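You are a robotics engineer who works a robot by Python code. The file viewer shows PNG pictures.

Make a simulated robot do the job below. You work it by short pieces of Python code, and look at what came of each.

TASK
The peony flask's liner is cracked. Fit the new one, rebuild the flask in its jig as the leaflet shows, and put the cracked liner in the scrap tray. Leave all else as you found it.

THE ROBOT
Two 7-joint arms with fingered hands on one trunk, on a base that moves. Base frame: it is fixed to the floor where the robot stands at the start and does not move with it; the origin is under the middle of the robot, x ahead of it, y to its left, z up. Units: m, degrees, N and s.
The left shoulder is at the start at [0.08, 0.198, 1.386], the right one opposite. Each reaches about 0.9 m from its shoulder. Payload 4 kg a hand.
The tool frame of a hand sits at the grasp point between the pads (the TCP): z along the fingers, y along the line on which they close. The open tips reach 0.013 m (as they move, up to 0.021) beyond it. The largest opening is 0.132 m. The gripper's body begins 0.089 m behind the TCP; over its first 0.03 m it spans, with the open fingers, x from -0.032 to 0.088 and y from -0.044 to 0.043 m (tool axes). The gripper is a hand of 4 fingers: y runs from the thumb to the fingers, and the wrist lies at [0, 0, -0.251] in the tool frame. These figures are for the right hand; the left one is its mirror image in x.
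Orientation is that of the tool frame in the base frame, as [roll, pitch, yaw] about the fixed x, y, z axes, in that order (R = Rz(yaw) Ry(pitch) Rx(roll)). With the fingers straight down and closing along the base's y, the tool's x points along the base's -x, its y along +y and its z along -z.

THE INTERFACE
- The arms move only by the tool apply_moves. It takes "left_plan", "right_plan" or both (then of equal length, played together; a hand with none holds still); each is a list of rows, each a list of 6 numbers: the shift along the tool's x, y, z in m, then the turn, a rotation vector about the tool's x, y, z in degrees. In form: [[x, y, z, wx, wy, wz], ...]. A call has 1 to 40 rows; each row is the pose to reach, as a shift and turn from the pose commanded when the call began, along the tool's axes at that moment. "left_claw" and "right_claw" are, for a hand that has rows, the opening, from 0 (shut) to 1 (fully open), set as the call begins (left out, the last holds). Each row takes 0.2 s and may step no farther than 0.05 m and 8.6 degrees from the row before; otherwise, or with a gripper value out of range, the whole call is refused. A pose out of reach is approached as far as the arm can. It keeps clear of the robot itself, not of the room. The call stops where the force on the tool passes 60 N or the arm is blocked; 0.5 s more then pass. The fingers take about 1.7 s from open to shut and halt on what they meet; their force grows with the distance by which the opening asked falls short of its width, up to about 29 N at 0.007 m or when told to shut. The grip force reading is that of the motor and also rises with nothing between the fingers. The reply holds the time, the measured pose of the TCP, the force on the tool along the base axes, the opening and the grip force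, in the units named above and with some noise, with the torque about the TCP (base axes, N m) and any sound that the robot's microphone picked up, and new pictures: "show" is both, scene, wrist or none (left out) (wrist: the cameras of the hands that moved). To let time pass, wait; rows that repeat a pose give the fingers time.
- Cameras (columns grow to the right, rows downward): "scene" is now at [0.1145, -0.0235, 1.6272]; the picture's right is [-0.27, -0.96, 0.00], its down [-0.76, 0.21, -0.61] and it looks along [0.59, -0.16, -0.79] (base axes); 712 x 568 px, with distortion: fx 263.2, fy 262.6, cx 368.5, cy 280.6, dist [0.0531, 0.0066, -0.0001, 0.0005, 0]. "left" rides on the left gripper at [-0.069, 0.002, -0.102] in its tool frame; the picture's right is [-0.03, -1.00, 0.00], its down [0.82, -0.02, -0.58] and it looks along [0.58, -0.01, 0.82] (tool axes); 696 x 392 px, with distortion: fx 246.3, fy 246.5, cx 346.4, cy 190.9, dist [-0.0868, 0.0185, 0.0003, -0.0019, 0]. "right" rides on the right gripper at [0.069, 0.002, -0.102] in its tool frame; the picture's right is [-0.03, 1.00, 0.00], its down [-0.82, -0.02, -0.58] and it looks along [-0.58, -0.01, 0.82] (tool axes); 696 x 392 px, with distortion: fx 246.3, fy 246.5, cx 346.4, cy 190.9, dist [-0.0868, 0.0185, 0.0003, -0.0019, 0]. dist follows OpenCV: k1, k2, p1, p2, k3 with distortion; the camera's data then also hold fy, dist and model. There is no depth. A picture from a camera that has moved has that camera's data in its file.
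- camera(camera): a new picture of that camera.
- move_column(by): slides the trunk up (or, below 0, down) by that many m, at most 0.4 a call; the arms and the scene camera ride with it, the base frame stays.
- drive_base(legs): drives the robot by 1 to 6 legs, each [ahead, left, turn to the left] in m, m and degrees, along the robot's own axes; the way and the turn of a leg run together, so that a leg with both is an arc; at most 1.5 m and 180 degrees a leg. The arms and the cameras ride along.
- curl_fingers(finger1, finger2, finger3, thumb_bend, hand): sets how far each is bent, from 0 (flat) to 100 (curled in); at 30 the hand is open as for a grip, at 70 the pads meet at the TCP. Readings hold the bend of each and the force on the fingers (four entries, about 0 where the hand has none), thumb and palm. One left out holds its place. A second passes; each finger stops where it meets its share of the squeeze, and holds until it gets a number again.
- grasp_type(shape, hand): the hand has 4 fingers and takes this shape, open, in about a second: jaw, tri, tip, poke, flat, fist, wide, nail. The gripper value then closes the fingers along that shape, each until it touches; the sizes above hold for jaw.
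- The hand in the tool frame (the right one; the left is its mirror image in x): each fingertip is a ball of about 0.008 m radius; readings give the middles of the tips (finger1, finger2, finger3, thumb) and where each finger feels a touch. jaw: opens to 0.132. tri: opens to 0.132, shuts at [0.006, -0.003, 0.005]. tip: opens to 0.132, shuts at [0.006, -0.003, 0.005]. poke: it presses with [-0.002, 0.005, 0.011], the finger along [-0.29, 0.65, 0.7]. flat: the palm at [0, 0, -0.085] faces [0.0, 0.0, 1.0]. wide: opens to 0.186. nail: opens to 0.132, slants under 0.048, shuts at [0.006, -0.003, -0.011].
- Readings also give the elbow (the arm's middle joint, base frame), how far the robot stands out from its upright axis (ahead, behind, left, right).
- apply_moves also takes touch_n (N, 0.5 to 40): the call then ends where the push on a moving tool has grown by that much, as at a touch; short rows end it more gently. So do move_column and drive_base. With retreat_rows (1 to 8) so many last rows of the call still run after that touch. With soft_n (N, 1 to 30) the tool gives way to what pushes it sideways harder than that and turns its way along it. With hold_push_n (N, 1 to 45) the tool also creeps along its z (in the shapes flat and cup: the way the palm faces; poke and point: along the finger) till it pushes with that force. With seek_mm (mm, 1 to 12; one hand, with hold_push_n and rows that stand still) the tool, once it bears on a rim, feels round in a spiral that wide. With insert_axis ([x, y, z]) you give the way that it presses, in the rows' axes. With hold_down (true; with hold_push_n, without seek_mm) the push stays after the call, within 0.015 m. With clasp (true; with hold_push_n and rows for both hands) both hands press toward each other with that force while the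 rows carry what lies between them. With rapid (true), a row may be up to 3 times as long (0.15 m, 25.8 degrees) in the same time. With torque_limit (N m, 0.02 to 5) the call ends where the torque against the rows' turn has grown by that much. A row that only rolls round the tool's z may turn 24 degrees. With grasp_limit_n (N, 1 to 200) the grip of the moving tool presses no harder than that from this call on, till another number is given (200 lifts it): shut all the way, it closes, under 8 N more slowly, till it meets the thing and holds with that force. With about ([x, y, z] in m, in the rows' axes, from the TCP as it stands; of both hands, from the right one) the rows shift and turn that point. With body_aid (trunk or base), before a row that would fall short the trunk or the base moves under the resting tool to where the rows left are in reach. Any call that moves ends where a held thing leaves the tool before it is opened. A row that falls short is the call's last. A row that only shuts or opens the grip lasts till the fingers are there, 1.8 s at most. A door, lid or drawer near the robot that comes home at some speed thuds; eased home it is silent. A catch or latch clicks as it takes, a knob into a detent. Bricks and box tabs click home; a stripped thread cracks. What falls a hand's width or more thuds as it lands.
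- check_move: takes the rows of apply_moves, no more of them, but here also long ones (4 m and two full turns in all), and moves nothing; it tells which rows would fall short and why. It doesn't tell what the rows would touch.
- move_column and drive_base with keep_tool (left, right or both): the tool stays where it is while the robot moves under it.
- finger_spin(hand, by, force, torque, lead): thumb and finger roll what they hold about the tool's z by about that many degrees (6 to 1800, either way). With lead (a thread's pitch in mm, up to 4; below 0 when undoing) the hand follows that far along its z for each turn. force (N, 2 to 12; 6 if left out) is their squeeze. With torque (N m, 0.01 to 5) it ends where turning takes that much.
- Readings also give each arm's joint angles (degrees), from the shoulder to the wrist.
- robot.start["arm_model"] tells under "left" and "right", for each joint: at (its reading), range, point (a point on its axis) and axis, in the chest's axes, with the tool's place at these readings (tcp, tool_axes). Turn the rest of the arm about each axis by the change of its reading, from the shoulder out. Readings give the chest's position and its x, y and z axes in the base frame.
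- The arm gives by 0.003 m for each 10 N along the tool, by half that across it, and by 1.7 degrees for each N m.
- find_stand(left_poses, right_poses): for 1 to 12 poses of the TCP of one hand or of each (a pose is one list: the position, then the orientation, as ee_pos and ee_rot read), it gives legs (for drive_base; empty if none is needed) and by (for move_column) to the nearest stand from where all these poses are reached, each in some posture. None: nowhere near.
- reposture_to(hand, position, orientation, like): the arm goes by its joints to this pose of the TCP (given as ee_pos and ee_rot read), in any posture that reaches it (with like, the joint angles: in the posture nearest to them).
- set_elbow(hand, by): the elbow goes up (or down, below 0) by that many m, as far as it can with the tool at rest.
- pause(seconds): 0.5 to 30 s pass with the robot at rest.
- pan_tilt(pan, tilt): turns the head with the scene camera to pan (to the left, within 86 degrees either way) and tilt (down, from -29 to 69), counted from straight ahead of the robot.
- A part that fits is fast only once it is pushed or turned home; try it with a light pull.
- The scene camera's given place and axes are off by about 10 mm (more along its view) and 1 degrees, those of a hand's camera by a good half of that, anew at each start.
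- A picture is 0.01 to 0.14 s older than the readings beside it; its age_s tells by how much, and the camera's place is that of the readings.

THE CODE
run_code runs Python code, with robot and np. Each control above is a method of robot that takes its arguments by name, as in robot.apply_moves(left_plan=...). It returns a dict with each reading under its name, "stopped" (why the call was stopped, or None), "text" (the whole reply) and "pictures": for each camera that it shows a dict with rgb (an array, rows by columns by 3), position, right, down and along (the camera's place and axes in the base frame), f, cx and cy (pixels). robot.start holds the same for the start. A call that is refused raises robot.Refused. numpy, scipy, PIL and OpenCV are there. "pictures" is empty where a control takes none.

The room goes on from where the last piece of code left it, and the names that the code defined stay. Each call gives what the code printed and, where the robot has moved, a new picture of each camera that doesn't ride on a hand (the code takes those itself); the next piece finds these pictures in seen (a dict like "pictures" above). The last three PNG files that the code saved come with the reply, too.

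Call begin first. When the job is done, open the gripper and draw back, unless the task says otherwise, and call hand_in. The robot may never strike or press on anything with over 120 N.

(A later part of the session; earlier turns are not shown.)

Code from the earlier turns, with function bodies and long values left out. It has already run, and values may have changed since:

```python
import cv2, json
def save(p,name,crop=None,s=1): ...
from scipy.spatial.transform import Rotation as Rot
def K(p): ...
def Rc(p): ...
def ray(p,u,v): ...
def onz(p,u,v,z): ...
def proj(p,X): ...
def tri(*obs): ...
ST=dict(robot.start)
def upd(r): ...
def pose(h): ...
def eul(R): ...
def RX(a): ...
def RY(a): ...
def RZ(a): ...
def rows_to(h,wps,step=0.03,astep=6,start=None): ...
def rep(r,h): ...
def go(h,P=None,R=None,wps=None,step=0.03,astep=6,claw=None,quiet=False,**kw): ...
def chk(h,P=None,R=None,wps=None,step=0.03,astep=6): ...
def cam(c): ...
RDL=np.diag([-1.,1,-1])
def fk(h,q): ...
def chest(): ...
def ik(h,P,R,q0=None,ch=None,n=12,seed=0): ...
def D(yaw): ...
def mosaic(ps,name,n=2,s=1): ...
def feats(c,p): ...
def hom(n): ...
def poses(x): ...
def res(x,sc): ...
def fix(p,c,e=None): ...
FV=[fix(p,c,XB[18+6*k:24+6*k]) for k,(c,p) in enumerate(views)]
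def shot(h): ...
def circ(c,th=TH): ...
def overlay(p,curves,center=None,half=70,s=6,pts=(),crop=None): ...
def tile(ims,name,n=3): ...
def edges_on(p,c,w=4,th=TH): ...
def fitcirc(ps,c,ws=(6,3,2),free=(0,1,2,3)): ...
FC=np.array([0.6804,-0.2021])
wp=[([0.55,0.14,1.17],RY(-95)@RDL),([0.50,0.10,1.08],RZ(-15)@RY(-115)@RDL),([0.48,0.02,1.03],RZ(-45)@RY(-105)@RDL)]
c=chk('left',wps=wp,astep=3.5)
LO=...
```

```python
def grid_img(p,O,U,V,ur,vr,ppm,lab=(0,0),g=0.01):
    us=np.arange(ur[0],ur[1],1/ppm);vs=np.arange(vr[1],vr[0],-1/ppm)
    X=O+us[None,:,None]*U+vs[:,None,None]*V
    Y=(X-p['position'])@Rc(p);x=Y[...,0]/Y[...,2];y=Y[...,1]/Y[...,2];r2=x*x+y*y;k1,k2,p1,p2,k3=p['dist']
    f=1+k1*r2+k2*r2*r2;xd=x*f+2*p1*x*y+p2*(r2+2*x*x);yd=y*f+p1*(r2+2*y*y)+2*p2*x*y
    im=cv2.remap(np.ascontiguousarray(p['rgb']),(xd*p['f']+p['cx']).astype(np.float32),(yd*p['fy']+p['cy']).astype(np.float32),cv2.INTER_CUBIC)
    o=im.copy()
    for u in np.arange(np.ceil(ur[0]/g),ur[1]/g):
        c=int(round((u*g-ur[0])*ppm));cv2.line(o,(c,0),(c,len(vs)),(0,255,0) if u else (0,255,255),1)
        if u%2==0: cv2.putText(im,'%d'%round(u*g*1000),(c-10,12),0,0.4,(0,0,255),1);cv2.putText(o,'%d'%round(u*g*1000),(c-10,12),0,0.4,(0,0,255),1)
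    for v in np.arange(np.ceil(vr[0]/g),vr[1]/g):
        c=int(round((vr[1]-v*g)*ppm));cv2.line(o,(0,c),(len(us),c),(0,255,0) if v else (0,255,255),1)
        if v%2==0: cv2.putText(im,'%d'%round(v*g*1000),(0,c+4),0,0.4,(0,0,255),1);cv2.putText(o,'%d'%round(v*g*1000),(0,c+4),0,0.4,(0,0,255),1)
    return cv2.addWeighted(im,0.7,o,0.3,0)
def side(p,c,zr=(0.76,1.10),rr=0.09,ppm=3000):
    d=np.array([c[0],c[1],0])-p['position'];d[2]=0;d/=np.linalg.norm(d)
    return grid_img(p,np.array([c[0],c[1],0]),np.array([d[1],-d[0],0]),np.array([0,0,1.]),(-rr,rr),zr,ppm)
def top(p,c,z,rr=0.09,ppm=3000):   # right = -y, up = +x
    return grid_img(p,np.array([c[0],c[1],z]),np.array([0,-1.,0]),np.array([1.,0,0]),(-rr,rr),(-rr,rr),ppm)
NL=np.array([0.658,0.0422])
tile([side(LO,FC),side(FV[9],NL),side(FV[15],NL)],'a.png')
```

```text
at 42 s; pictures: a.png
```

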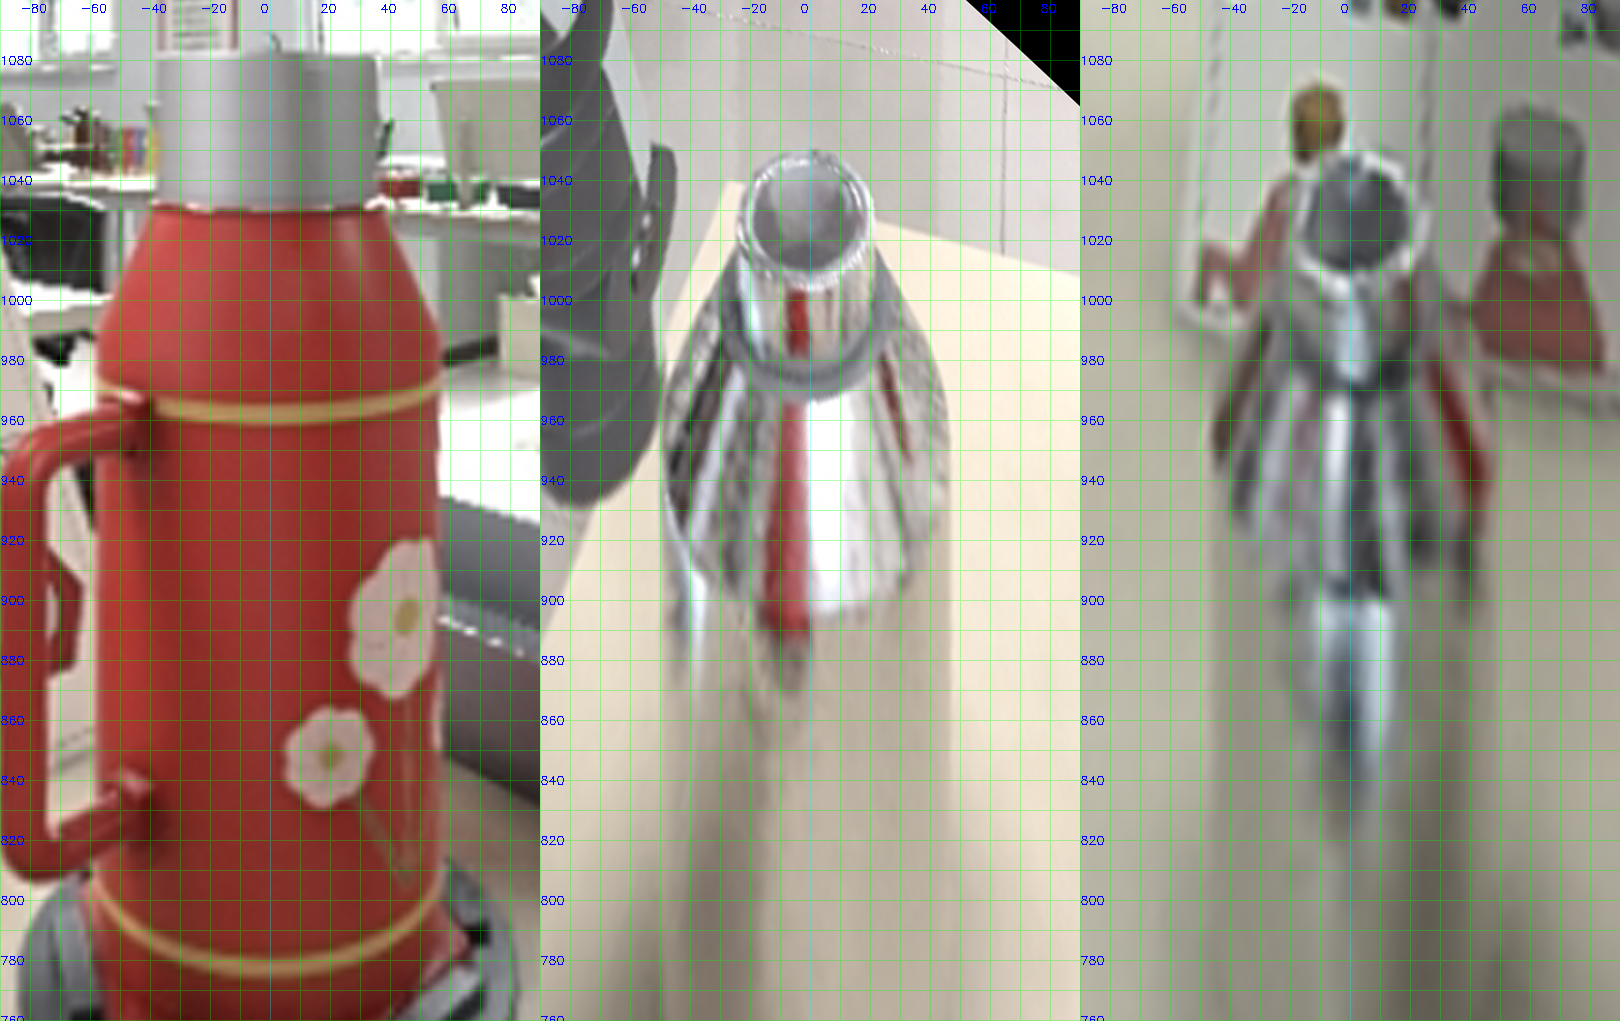

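```python
CMD={}
def F3(z,c=None): 
    c=FC if c is None else c; return np.array([c[0],c[1],z])
def hold(h,n=3,claw=None,quiet=False,**kw):
    a={h+'_plan':[[0]*6]*n}
    if claw is not None: a[h+'_claw']=claw
    r=upd(robot.apply_moves(**a,**kw))
    if not quiet: rep(r,h); print('   mean F',r.get(h+'_mean force'), 'tips',r[h+'_fingertips'])
    return r
def meanpose(h,n=4):
    ps=[];Rs=[]
    for i in range(n):
        upd(robot.pause(seconds=0.5));p_,R_=pose(h);ps.append(p_);Rs.append(R_)
    return np.mean(ps,0),Rot.from_matrix(np.array(Rs)).mean().as_matrix()
def settle(h,P,R,n=4):
    # correct the free-air pose by a mean of readings
    p_,R_=meanpose(h,n)
    r=upd(robot.apply_moves(**{h+'_plan':rows_to(h,[(P,R)],start=(p_,R_))}))
    CMD[h]=(np.array(P,float),R); print('settle by',(np.array(P)-p_)*1000,np.degrees(Rot.from_matrix(R@R_.T).as_rotvec()))
def mv(h,P=None,R=None,wps=None,step=0.03,astep=6,claw=None,quiet=False,tail=0,**kw):
    # move from the tracked commanded pose
    wps=wps or [(P,R)]
    rows=rows_to(h,wps,step,astep,start=CMD[h]); rows+= [rows[-1]]*tail
    a={h+'_plan':rows}
    if claw is not None: a[h+'_claw']=claw
    r=upd(robot.apply_moves(**a,**kw))
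    if r['stopped'] or 'short' in r['text']:
        print('!!',[l for l in r['text'].split('\n') if 'short' in l or 'stop' in l]); CMD[h]=pose(h)
    else:
        p_,R_=CMD[h]
        for P_,R2 in wps:
            if P_ is not None: p_=np.array(P_,float)
            if R2 is not None: R_=R2
        CMD[h]=(p_,R_)
    if not quiet: rep(r,h)
    return r
go('right',wps=[(F3(1.16),D(90)),(F3(1.14),D(0)),(F3(1.12),D(-45))],astep=8)
settle('right',F3(1.12),D(-45))
mv('right',F3(1.058),step=0.015,touch_n=5)
hold('right',10,claw=0,grasp_limit_n=15)
a=shot('left');b=shot('right');mosaic([a,b],'a.png',n=1,s=2)
```

```text
right t 49.1 stop None pos [0.6811, -0.2021, 1.1197] rot [-179.9, 0.4, 135.0] F [-0.5, 0.7, -0.2] T [0.01, -0.03, -0.01] open 0.1319 grip 0.1 ff [0.0, 0.1, 0.0, 0.1, 0.1, 0.1] q [0.4, 52.8, 24.2, 38.7, 114.0, 154.6, 68.7]
  extra {"right joints allow a turn about the tool's z of": [110.0, -260.0]}
settle by [-0.9    1.475  0.775] [0.3536 0.3536 0.    ]
right t 54.8 stop None pos [0.6797, -0.1996, 1.0586] rot [179.8, -0.5, 135.1] F [-0.7, -0.1, 0.3] T [0.01, 0.05, -0.02] open 0.1319 grip 0.1 ff [0.0, 0.0, 0.0, 0.1, 0.0, 0.0] q [0.4, 50.6, 16.4, 43.4, 124.0, 143.2, 78.3]
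  extra {"right joints allow a turn about the tool's z of": [90.0, -260.0]}
right t 60.6 stop None pos [0.6797, -0.2009, 1.0584] rot [179.8, -0.5, 135.1] F [-1.0, -0.2, 0.6] T [-0.01, 0.0, 0.06] open 0.0579 grip 15.1 ff [13.1, 13.5, 12.9, 0.0, 13.4, 0.1] q [0.4, 50.8, 16.2, 43.4, 124.2, 142.9, 78.5]
  extra {'left_mean force': [0.03, 0.06, -0.02], 'right_mean force': [0.12, 0.08, -0.02], 'right_touch': [[0.0161, 0.028, 0.0044], [-0.0161, 0.0303, 0.0053], [-0.0166, -0.0352, 0.0052], [0.0166, -0.0333, 0.0049]], "right joints allow a turn about the tool's z of": [90.0, -260.0]}
   mean F [0.12, 0.08, -0.02] tips [[0.018, 0.0335, 0.0052], [-0.0182, 0.035, 0.0048], [-0.0179, -0.0395, 0.005], [0.0196, -0.0383, 0.0047]]
at 61 s; pictures: scene, a.png
```

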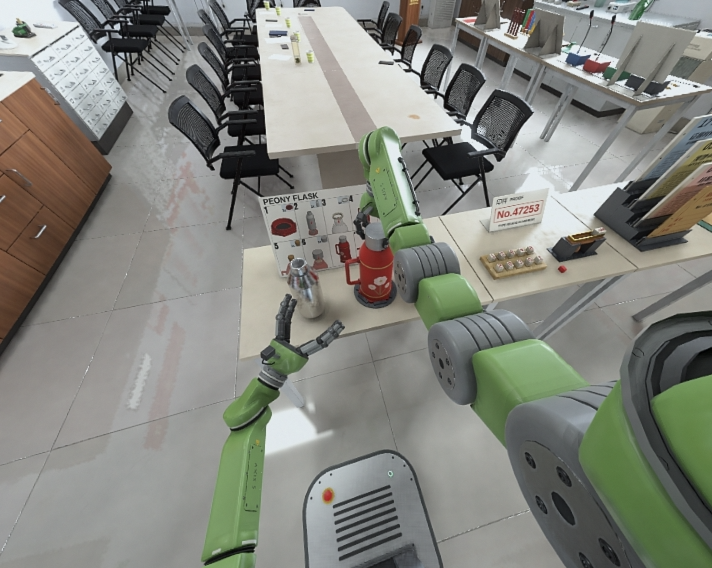

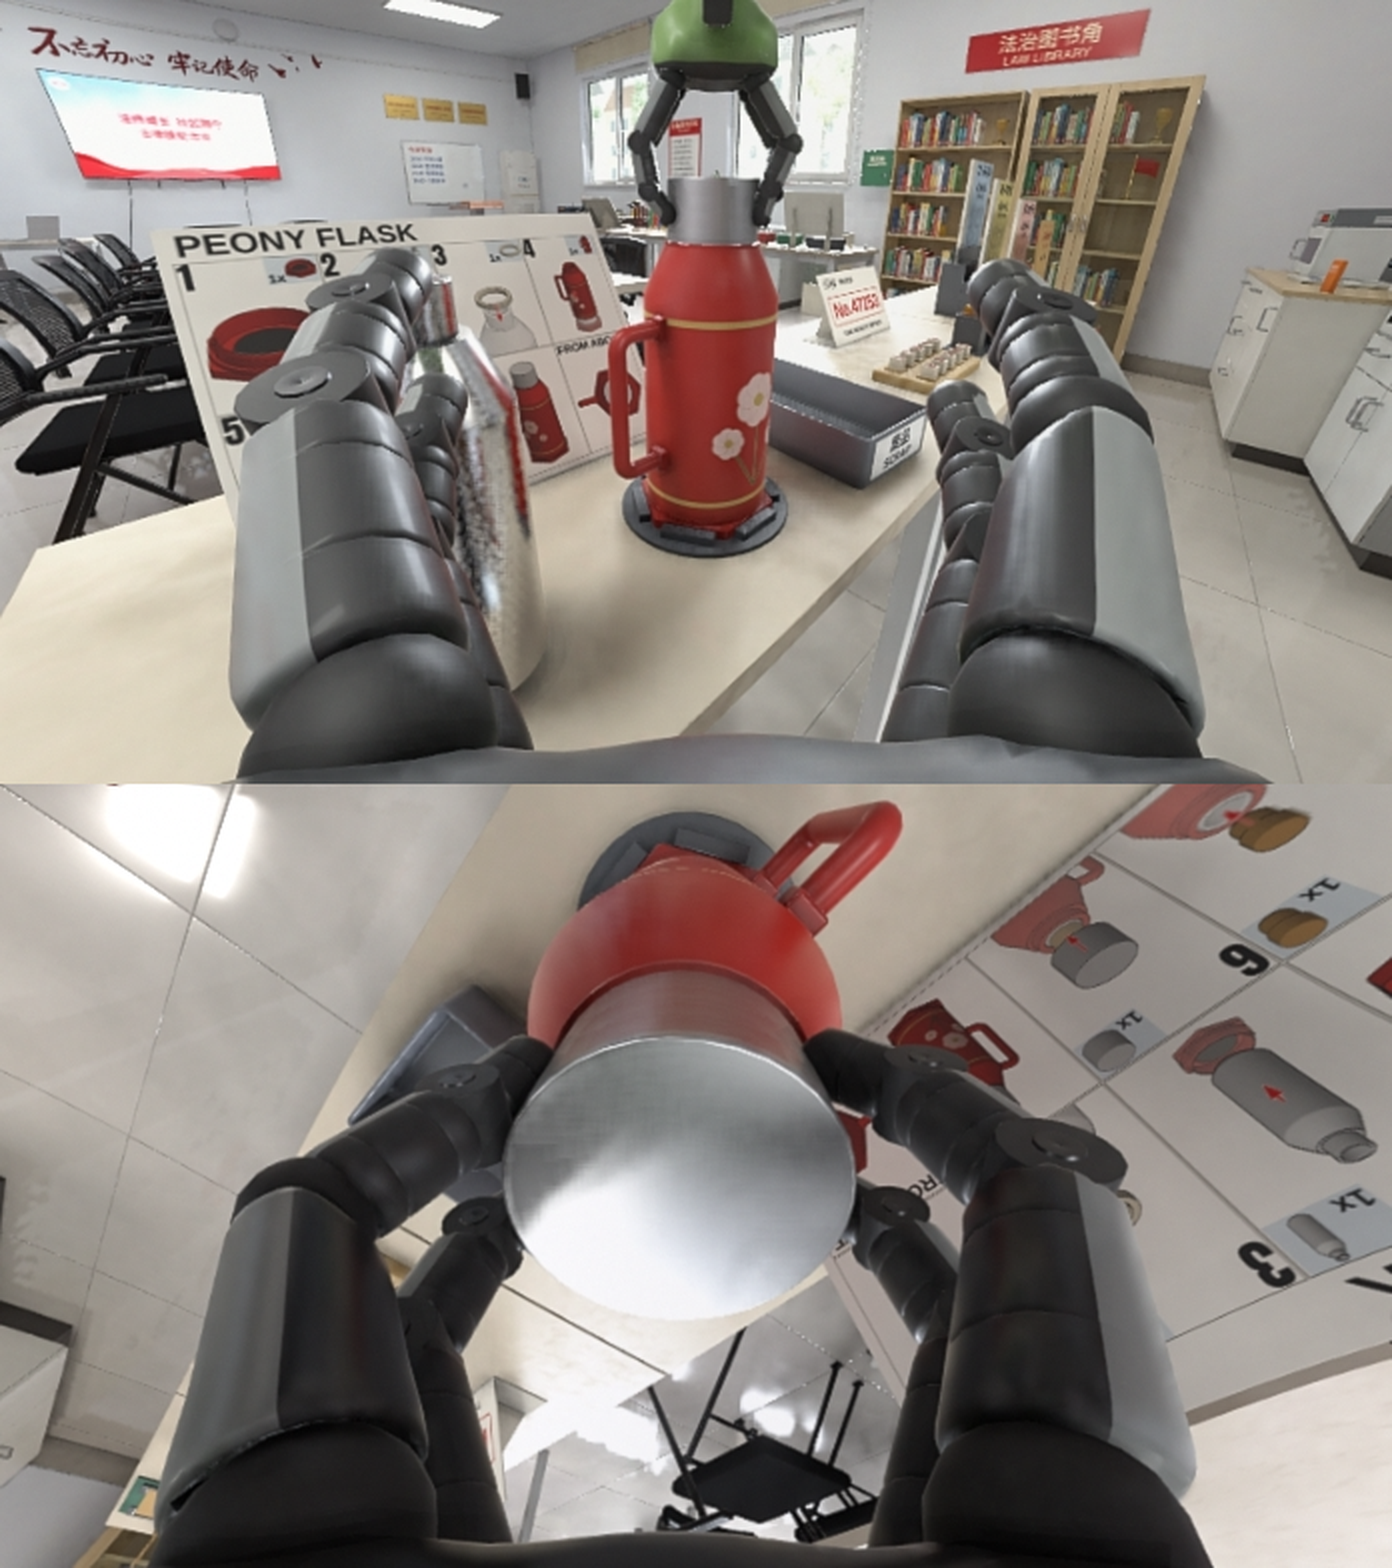

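```python
ims=[side(shot('left'),FC)]
for z in (1.061,1.065):
    r=mv('right',F3(z),step=0.002,tail=3,touch_n=12); print(r.get('right_mean force'))
    ims.append(side(shot('left'),FC))
    if r['stopped']: break
tile(ims,'a.png')
```

```text
right t 61.8 stop None pos [0.6805, -0.2004, 1.0623] rot [179.8, -0.5, 135.1] F [0.0, -0.6, -0.3] T [-0.02, 0.02, 0.01] open 0.0578 grip 15.5 ff [13.2, 13.8, 12.6, 0.0, 13.4, 0.0] q [0.4, 51.0, 16.7, 43.1, 123.7, 143.7, 77.9]
  extra {'left_mean force': [-0.02, -0.13, -0.25], 'right_mean force': [-0.48, 0.17, -0.38], 'right_touch': [[0.0165, 0.0283, 0.0051], [-0.0159, 0.03, 0.0048], [-0.0161, -0.0344, 0.005], [0.016, -0.0341, 0.0045]], "right joints allow a turn about the tool's z of": [100.0, -260.0], 'heard': 'pop'}
[-0.48, 0.17, -0.38]
right t 63.5 stop None pos [0.6802, -0.2006, 1.0655] rot [179.8, -0.3, 135.1] F [-0.5, -0.4, -0.3] T [0.0, 0.02, -0.02] open 0.0576 grip 14.8 ff [14.4, 15.1, 14.1, 0.0, 15.4, 0.0] q [0.5, 51.0, 17.3, 42.9, 123.0, 144.5, 77.2]
  extra {'left_mean force': [0.21, -0.43, -0.06], 'right_mean force': [-0.02, 0.11, -0.04], 'right_touch': [[0.0159, 0.0281, 0.0053], [-0.0161, 0.0295, 0.005], [-0.0161, -0.0348, 0.0047], [0.0167, -0.0343, 0.004]], "right joints allow a turn about the tool's z of": [100.0, -260.0]}
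[-0.02, 0.11, -0.04]
at 64 s; pictures: scene, a.png
```

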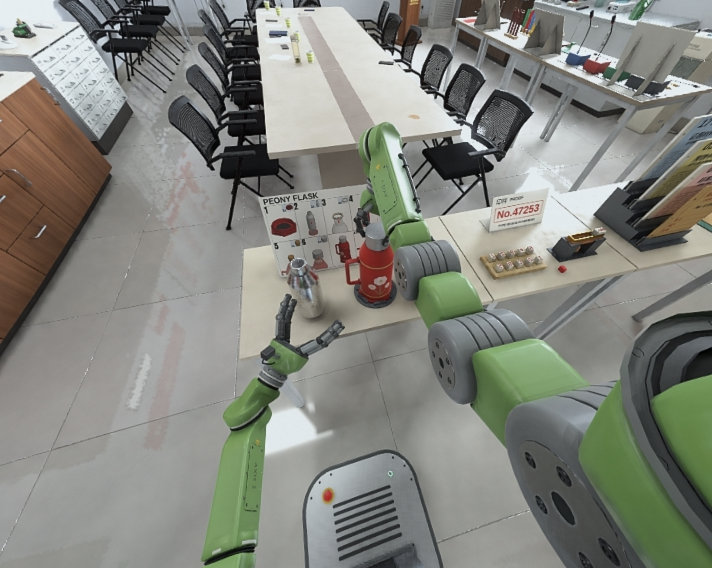

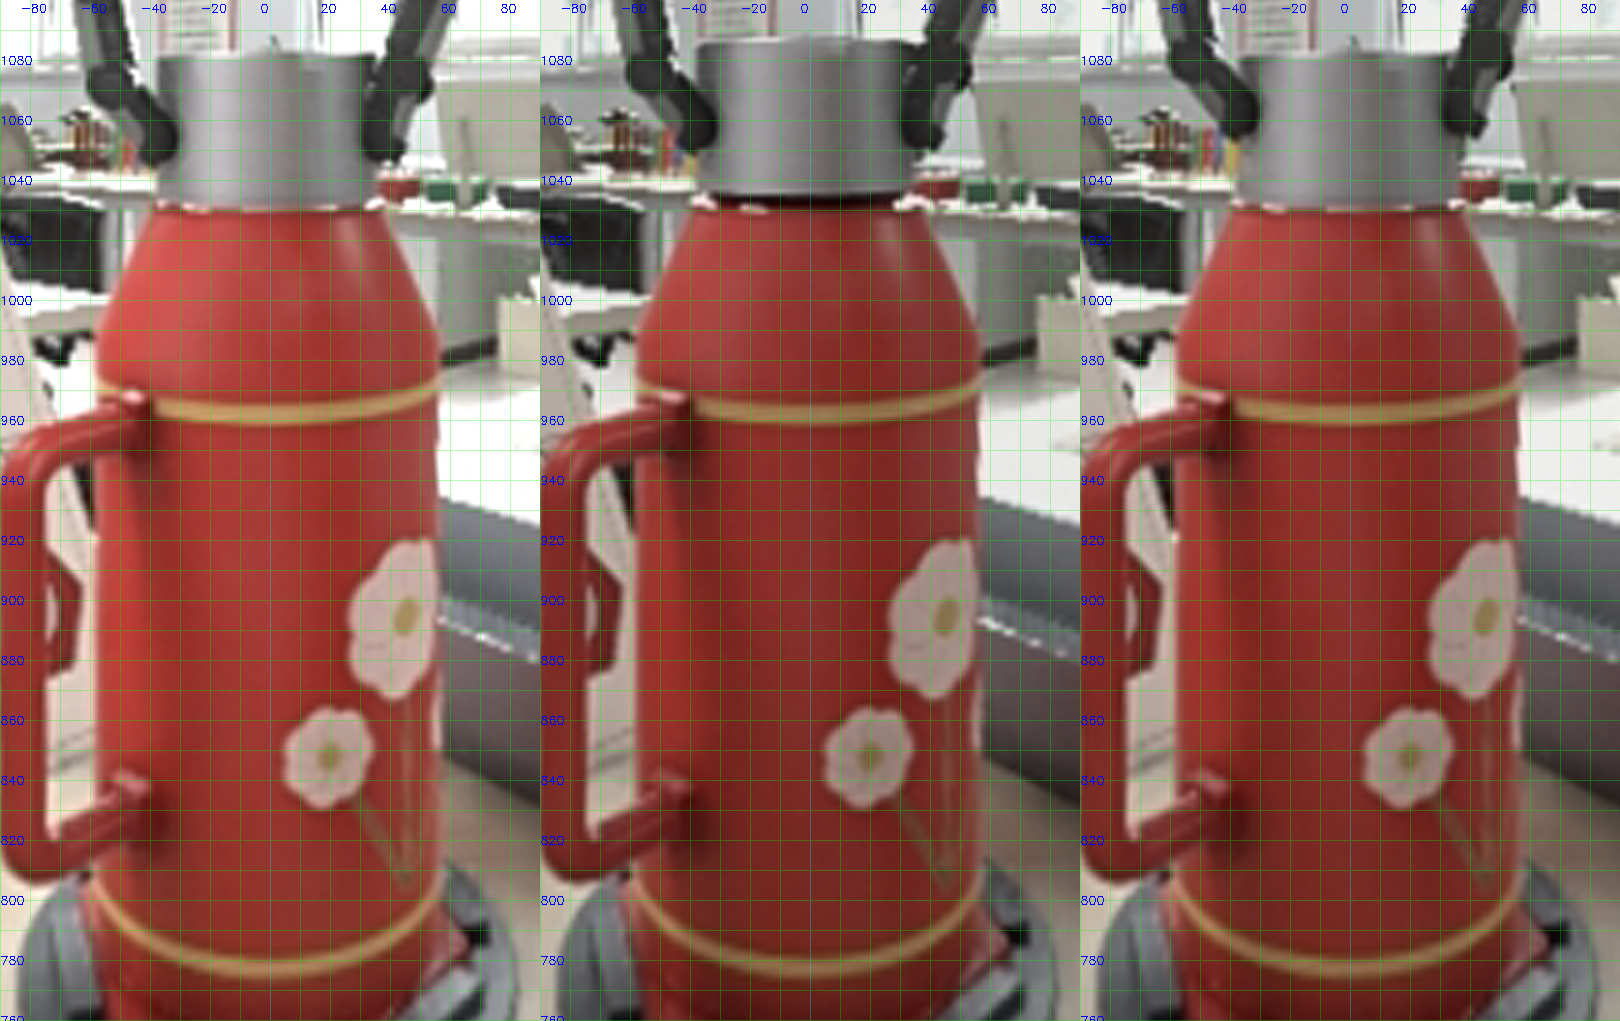

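```python
ims=[side(shot('left'),FC,zr=(0.96,1.16))]
for z in (1.069,1.075):
    r=mv('right',F3(z),step=0.003,tail=2); print(r.get('right_mean force'))
    ims.append(side(shot('left'),FC,zr=(0.96,1.16)))
    if r['stopped']: break
tile(ims,'a.png')
```

```text
right t 64.8 stop None pos [0.6785, -0.202, 1.0707] rot [179.8, -0.3, 135.1] F [0.0, 0.4, -0.4] T [0.02, 0.0, 0.01] open 0.0576 grip 15.2 ff [14.4, 15.1, 14.1, 0.0, 15.4, 0.1] q [0.5, 50.7, 18.2, 42.7, 122.2, 145.6, 76.4]
  extra {'left_mean force': [0.16, 0.06, -0.21], 'right_mean force': [-0.21, 0.14, -0.27], 'right_touch': [[0.0157, 0.0289, 0.0056], [-0.0164, 0.0299, 0.005], [-0.0167, -0.0355, 0.0051], [0.0167, -0.0341, 0.0038]], "right joints allow a turn about the tool's z of": [100.0, -260.0]}
[-0.21, 0.14, -0.27]
right t 66.3 stop None pos [0.6801, -0.2011, 1.0764] rot [179.8, -0.5, 135.0] F [0.0, -0.8, -1.0] T [-0.01, -0.01, -0.01] open 0.0576 grip 14.2 ff [14.3, 15.4, 15.2, 0.0, 16.7, 0.0] q [0.5, 51.1, 18.9, 42.0, 121.4, 146.5, 75.6]
  extra {'left_mean force': [-0.33, -0.02, -0.26], 'right_mean force': [-0.2, 0.03, -0.29], 'right_touch': [[0.0165, 0.0291, 0.0053], [-0.0163, 0.0302, 0.0058], [-0.0157, -0.0353, 0.0052], [0.015, -0.034, 0.0043]], "right joints allow a turn about the tool's z of": [100.0, -260.0]}
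[-0.2, 0.03, -0.29]
at 66 s; pictures: scene, a.png
```

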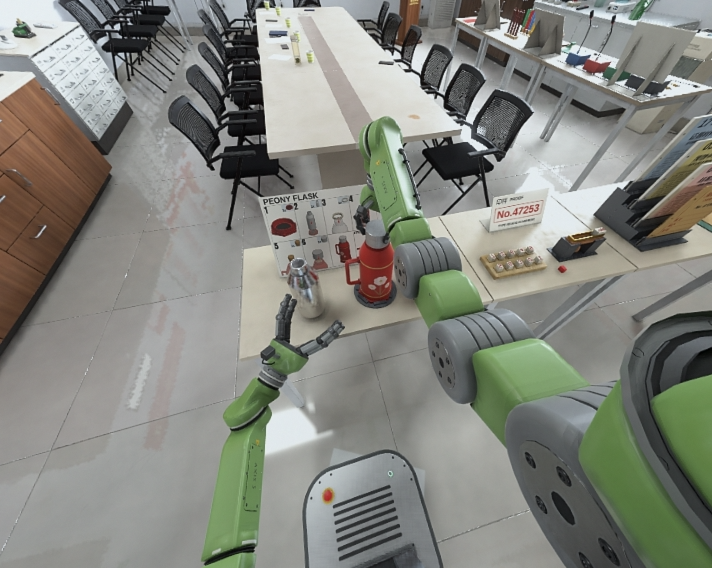

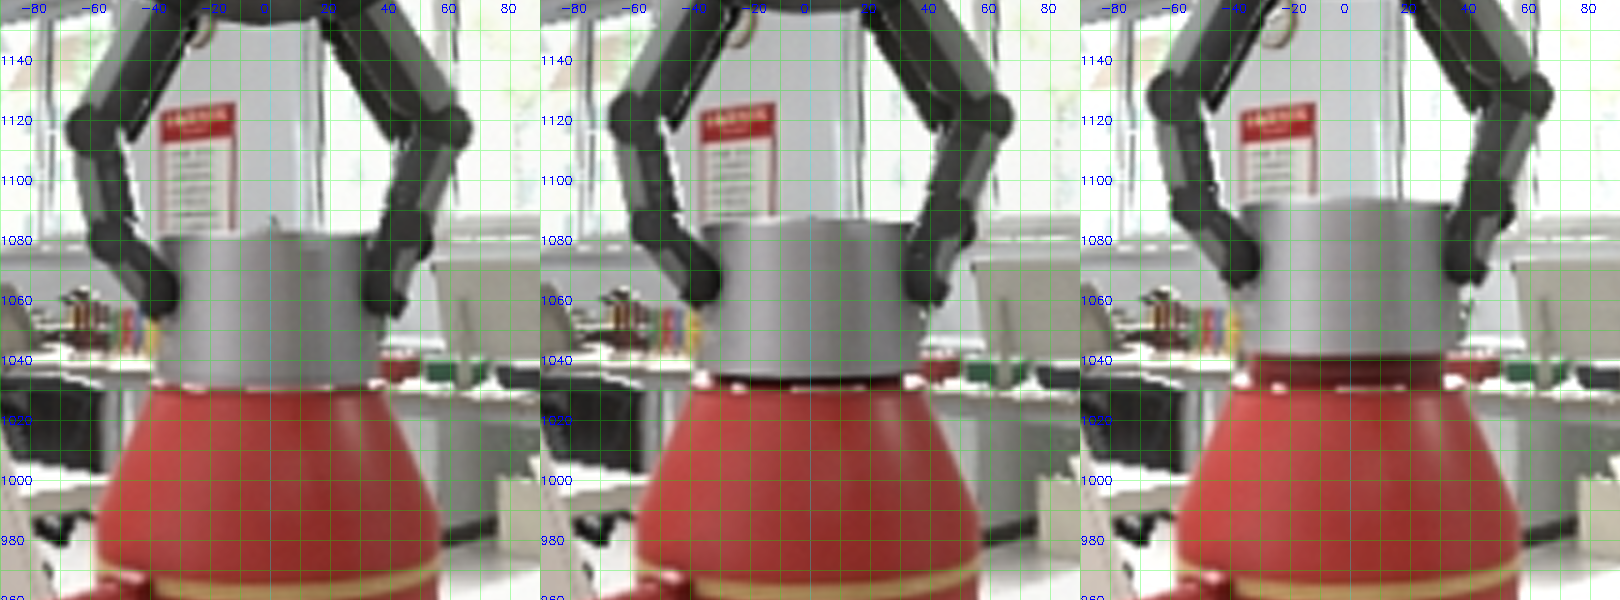

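```python
r=mv('right',F3(1.15),step=0.01,tail=1)
a=shot('left')
tile([side(a,FC,zr=(0.96,1.20)),grid_img(FV[1],np.array([0,0,0.779]),np.array([0,-1.,0]),np.array([1.,0,0]),(-0.32,0.72),(0.5,0.95),1000,g=0.05)],'a.png')
```

```text
right t 68.8 stop None pos [0.6822, -0.2023, 1.1508] rot [179.9, -0.3, 135.1] F [-0.1, 0.0, 0.2] T [0.04, -0.01, 0.0] open 0.0576 grip 15.0 ff [14.3, 15.4, 15.1, 0.0, 16.7, 0.1] q [0.6, 54.2, 34.0, 26.3, 116.4, 152.6, 70.5]
  extra {'right_touch': [[0.0161, 0.0285, 0.0048], [-0.016, 0.03, 0.0048], [-0.016, -0.0353, 0.0048], [0.0165, -0.034, 0.0037]], "right joints allow a turn about the tool's z of": [110.0, -250.0]}
at 69 s; pictures: scene
```

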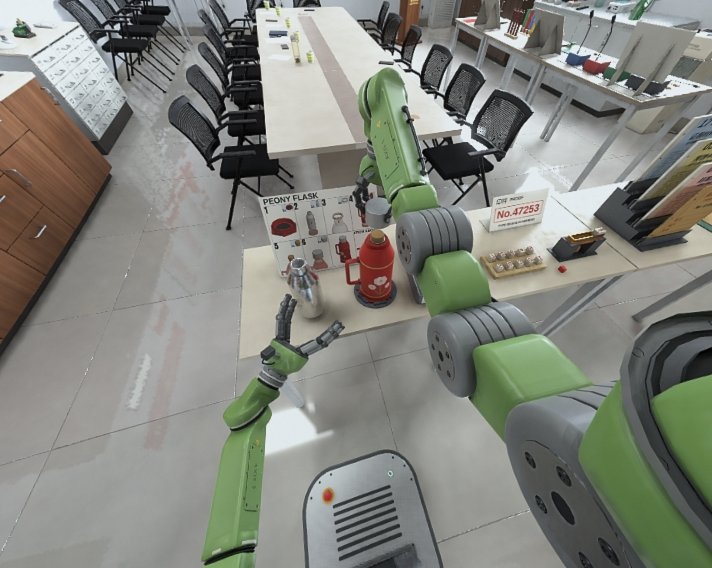

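View /workdir/runs/start0/a.png

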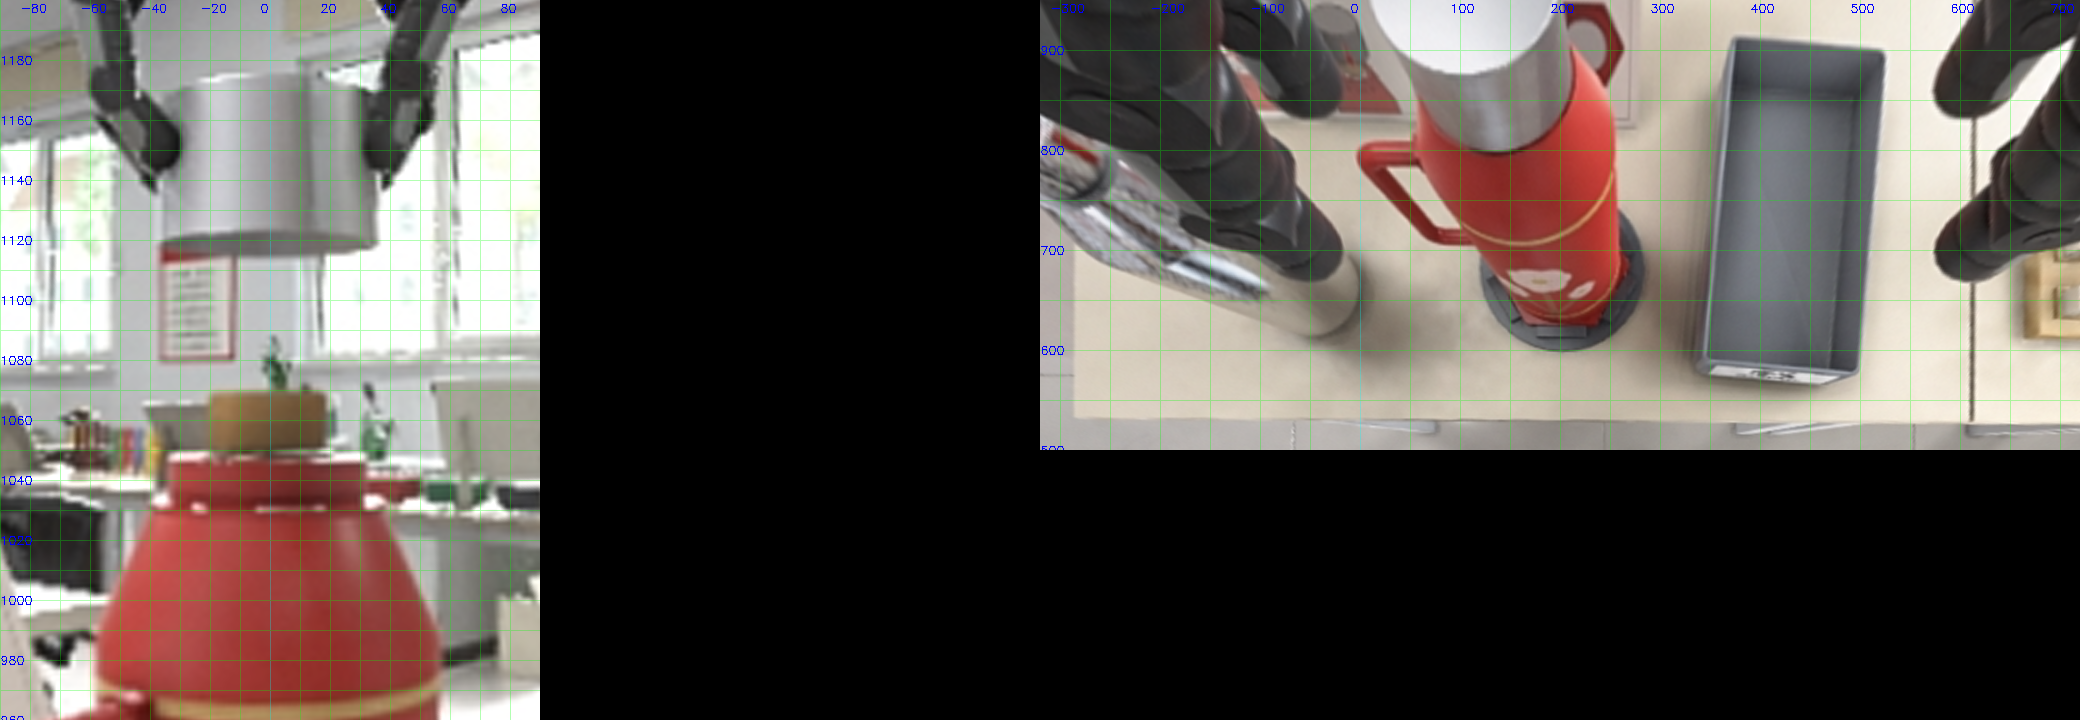

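```python
CMD['left']=pose('left')
mv('left',[0.44,0.08,1.03],RZ(-45)@RY(-105)@RDL)
CUP=np.array([0.583,-0.075])
wp=[(F3(1.14,CUP),D(0)),(F3(0.95,CUP),None)]
c=chk('right',wps=wp+[(F3(0.81,CUP),None)])
if 'every row' in c['text']:
    mv('right',wps=wp,step=0.02)
    a=shot('left');b=shot('right');mosaic([a,b],'a.png',n=1,s=2)
```

```text
left t 70.0 stop None pos [0.4431, 0.0775, 1.0313] rot [0.2, 75.1, -44.7] F [-0.7, 0.4, -0.1] T [0.02, -0.01, -0.01] open 0.1318 grip 0.0 ff [0.1, 0.1, 0.0, 0.0, 0.1, 0.0] q [15.4, -15.4, -15.4, 111.4, -89.7, 76.2, 140.1]
  extra {'right_touch': [[0.0159, 0.0286, 0.0049], [-0.016, 0.0297, 0.0047], [-0.0157, -0.035, 0.0049], [0.016, -0.0333, 0.0038]], "left joints allow a turn about the tool's z of": [310.0, -30.0]}
every row is in reach
right fingertips at the last pose, as now bent (base frame): [[0.564, -0.04, 0.806], [0.6, -0.039, 0.806], [0.599, -0.113, 0.806], [0.562, -0.111, 0.806]]
right t 75.1 stop None pos [0.581, -0.0737, 0.9505] rot [179.6, -0.2, 179.6] F [-0.6, -0.1, 1.0] T [-0.02, -0.02, 0.0] open 0.0576 grip 14.6 ff [14.3, 15.4, 14.6, 0.1, 16.3, 0.0] q [-13.8, 14.2, 50.4, 36.9, 135.5, 126.8, 59.1]
  extra {'right_touch': [[0.0154, 0.0284, 0.0054], [-0.0153, 0.0294, 0.0053], [-0.0161, -0.0351, 0.0054], [0.0154, -0.0337, 0.0048]], "right joints allow a turn about the tool's z of": [120.0, -240.0]}
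at 75 s; pictures: scene, a.png
```

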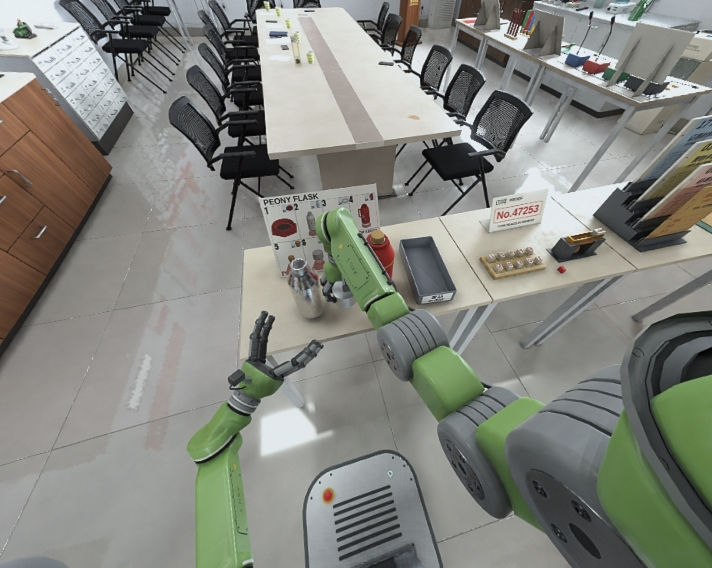

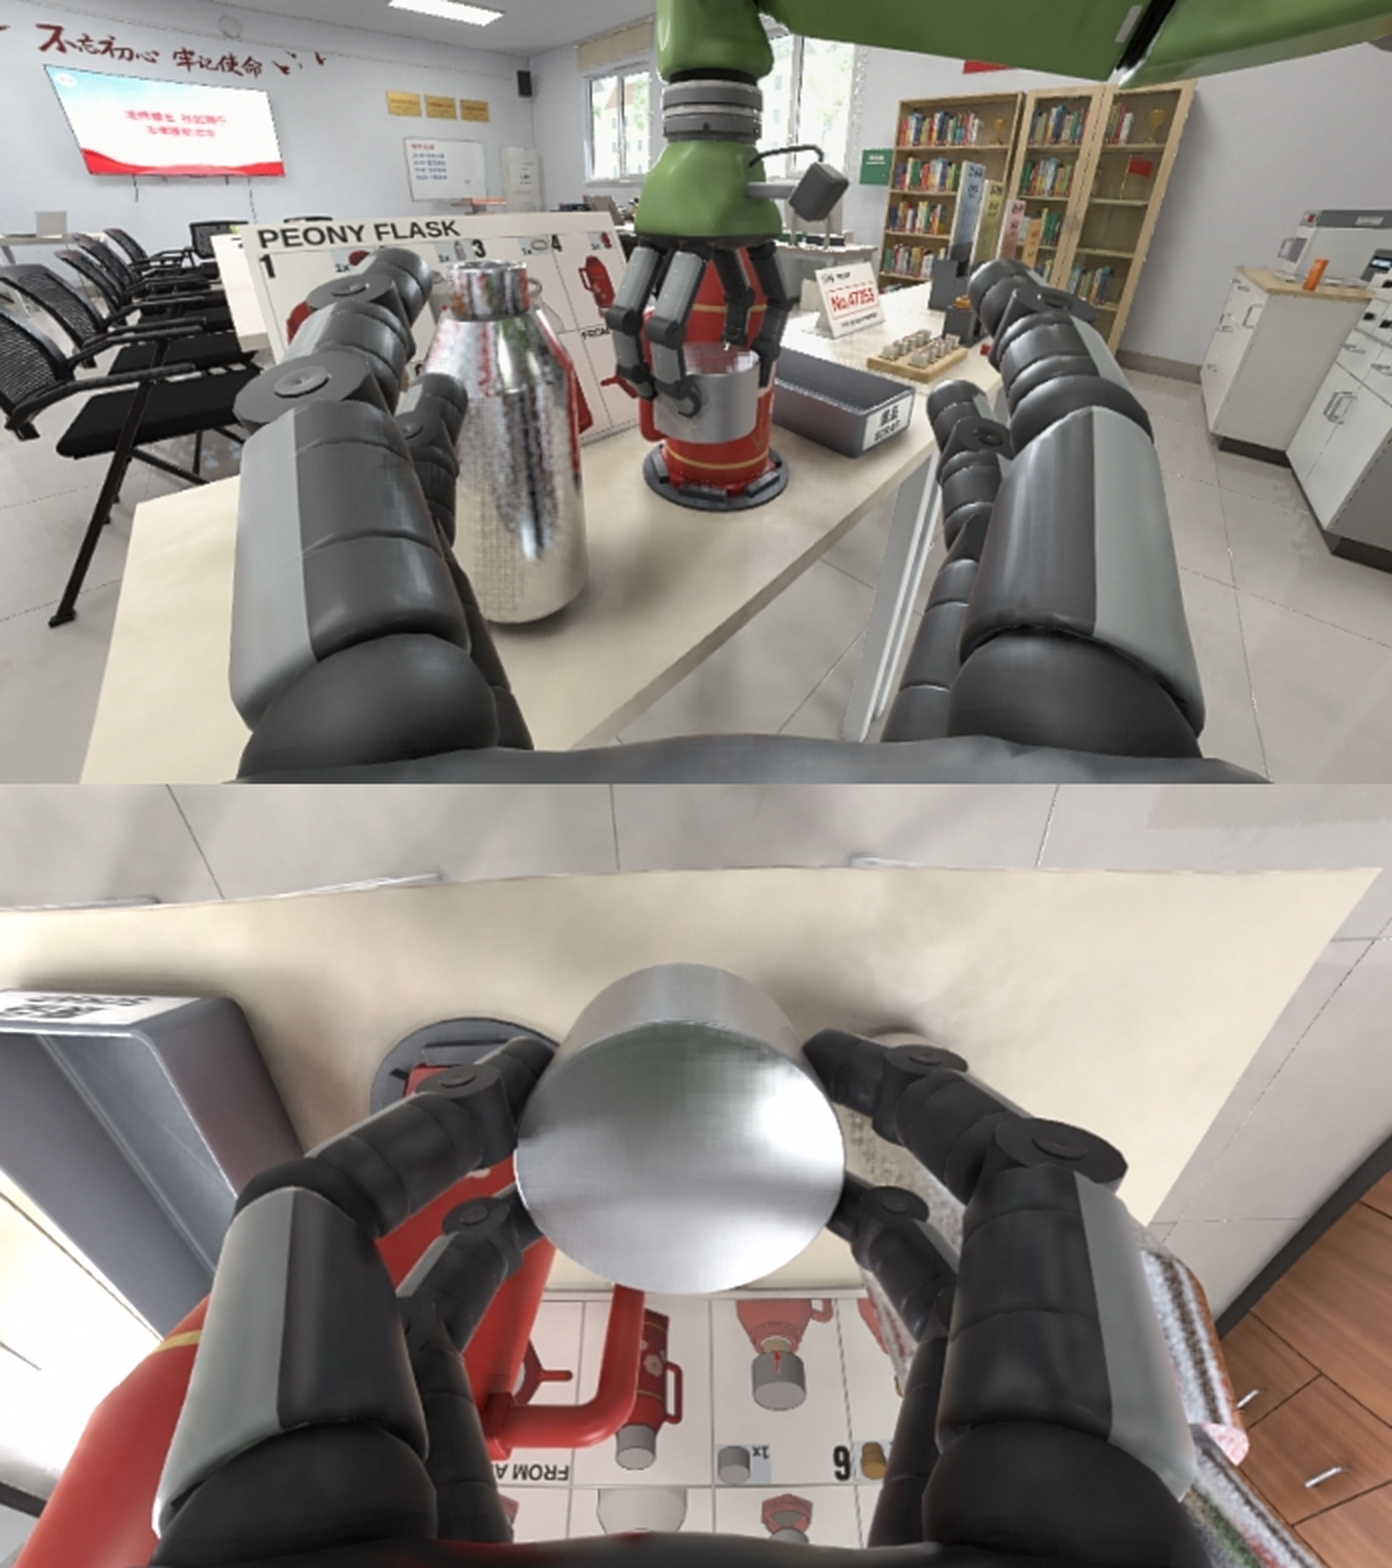

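```python
CUP=np.array([0.581,-0.085])
mv('right',F3(0.83,CUP),step=0.015)
r=mv('right',F3(0.80,CUP),step=0.002,touch_n=2.5)
r=hold('right',3)
tile([side(shot('left'),CUP,zr=(0.74,0.94))],'a.png')
```

```text
right t 77.4 stop None pos [0.5806, -0.082, 0.8308] rot [179.6, -0.3, 179.6] F [0.2, 0.0, -0.8] T [0.0, 0.02, 0.02] open 0.0576 grip 15.1 ff [14.4, 15.3, 14.5, 0.0, 16.2, 0.0] q [-12.8, 20.6, 29.4, 35.6, 148.0, 103.6, 70.6]
  extra {'right_touch': [[0.0161, 0.0283, 0.0056], [-0.0151, 0.0301, 0.0042], [-0.0169, -0.0352, 0.0057], [0.0163, -0.0339, 0.0048]], "right joints allow a turn about the tool's z of": [100.0, -250.0]}
!! ["stopped in row 12 (right hand): the force on the tool changed by as much as was asked; the commanded pose now lies on the row's line, as far along as the tool got"]
right t 80.2 stop stopped in row 12 (right hand): the force on the tool changed by as much as was asked; the commanded pose now lies on the row's line, as far along as the tool got pos [0.5814, -0.0819, 0.8143] rot [179.7, -0.2, 179.7] F [-0.3, 1.0, 0.2] T [-0.01, -0.02, -0.04] open 0.0576 grip 15.4 ff [16.1, 15.5, 16.1, 0.0, 16.1, 0.0] q [-12.9, 22.5, 25.8, 34.5, 149.7, 99.6, 72.5]
  extra {'right_touch': [[0.0159, 0.0292, 0.005], [-0.0167, 0.031, 0.0053], [-0.0165, -0.0348, 0.005], [0.0167, -0.0331, 0.0049]], "right joints allow a turn about the tool's z of": [100.0, -250.0], 'stopped in row 12 (right hand)': "the force on the tool changed by as much as was asked; the commanded pose now lies on the row's line, as far along as the tool got"}
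right t 81.3 stop None pos [0.5803, -0.0821, 0.813] rot [179.6, -0.1, 179.7] F [-0.3, 0.0, -0.4] T [0.0, 0.02, -0.03] open 0.0576 grip 14.8 ff [16.1, 15.3, 16.2, 0.1, 16.2, 0.1] q [-12.8, 22.8, 25.6, 34.3, 149.8, 99.5, 72.4]
  extra {'left_mean force': [-0.13, 0.01, 0.12], 'right_mean force': [-0.06, 0.25, -0.37], 'right_touch': [[0.0162, 0.0296, 0.0047], [-0.016, 0.03, 0.0045], [-0.016, -0.0344, 0.0053], [0.0165, -0.034, 0.005]], "right joints allow a turn about the tool's z of": [100.0, -250.0]}
   mean F [-0.06, 0.25, -0.37] tips [[0.018, 0.0335, 0.0052], [-0.0182, 0.0345, 0.0053], [-0.0179, -0.0395, 0.005], [0.0196, -0.0383, 0.0047]]
at 81 s; pictures: scene, a.png
```

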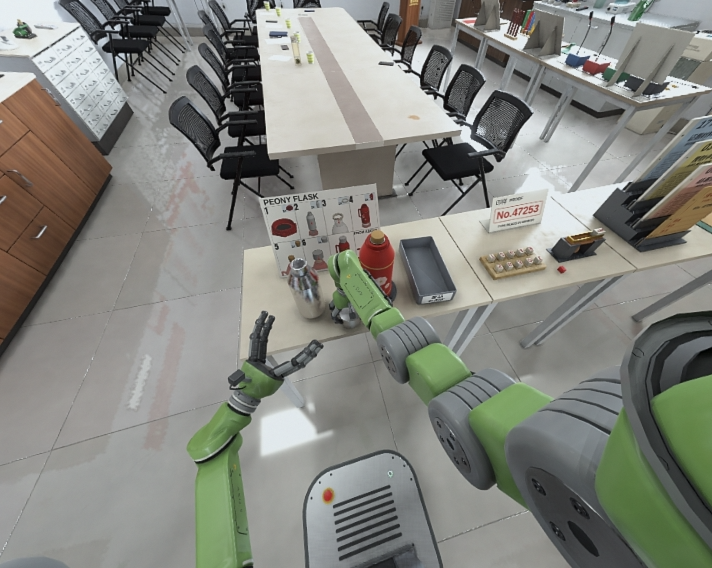

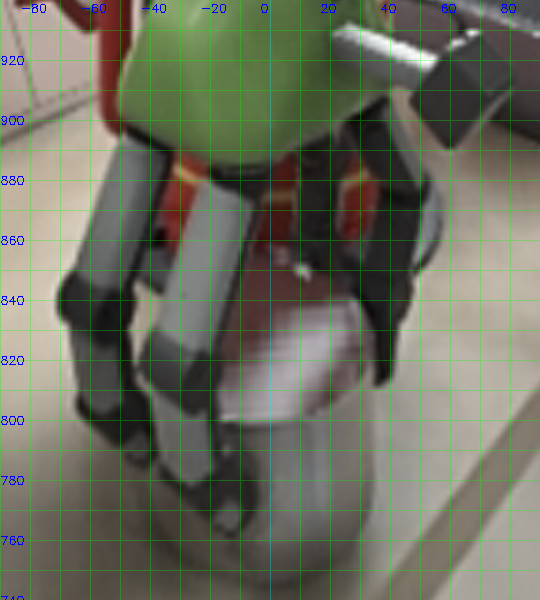

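```python
hold('right',6,claw=0.66)
mv('right',wps=[(F3(0.90,CUP),None),(F3(1.12,CUP),None),(F3(1.12),D(-45))],step=0.025)
a=shot('left');b=shot('right');mosaic([a,b],'a.png',n=1,s=2)
cork=fitcirc([a,b],[*FC,1.069,0.02],ws=(4,2),free=(0,1,3))
tile([side(a,FC,zr=(0.98,1.16)),top(b,FC,1.069),top(b,FC,1.048)],'b.png')
```

```text
right t 83.7 stop None pos [0.5804, -0.0821, 0.8131] rot [179.6, -0.1, 179.7] F [0.7, 0.2, -0.3] T [-0.01, 0.0, 0.01] open 0.087 grip 0.0 ff [0.0, 0.0, 0.0, 0.0, 0.0, 0.0] q [-12.8, 22.8, 25.6, 34.3, 149.8, 99.5, 72.4]
  extra {'left_mean force': [-0.17, -0.17, 0.12], 'right_mean force': [0.03, -0.03, 0.12], "right joints allow a turn about the tool's z of": [100.0, -250.0]}
   mean F [0.03, -0.03, 0.12] tips [[0.0179, 0.0507, 0.0066], [-0.0177, 0.051, 0.006], [-0.0181, -0.0524, 0.0046], [0.0197, -0.0526, 0.005]]
right t 88.5 stop None pos [0.6803, -0.2027, 1.1184] rot [179.8, 0.1, 135.3] F [-0.5, 0.1, 0.1] T [0.01, -0.05, 0.0] open 0.0871 grip 0.1 ff [0.1, 0.1, 0.0, 0.0, 0.0, 0.1] q [0.4, 50.0, 35.6, 25.4, 123.2, 143.8, 77.5]
  extra {"right joints allow a turn about the tool's z of": [110.0, -260.0]}
circle [ 0.6798 -0.2028  1.069   0.0195] med 0.24999863708046016 180
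at 89 s; pictures: scene, a.png, b.png
```

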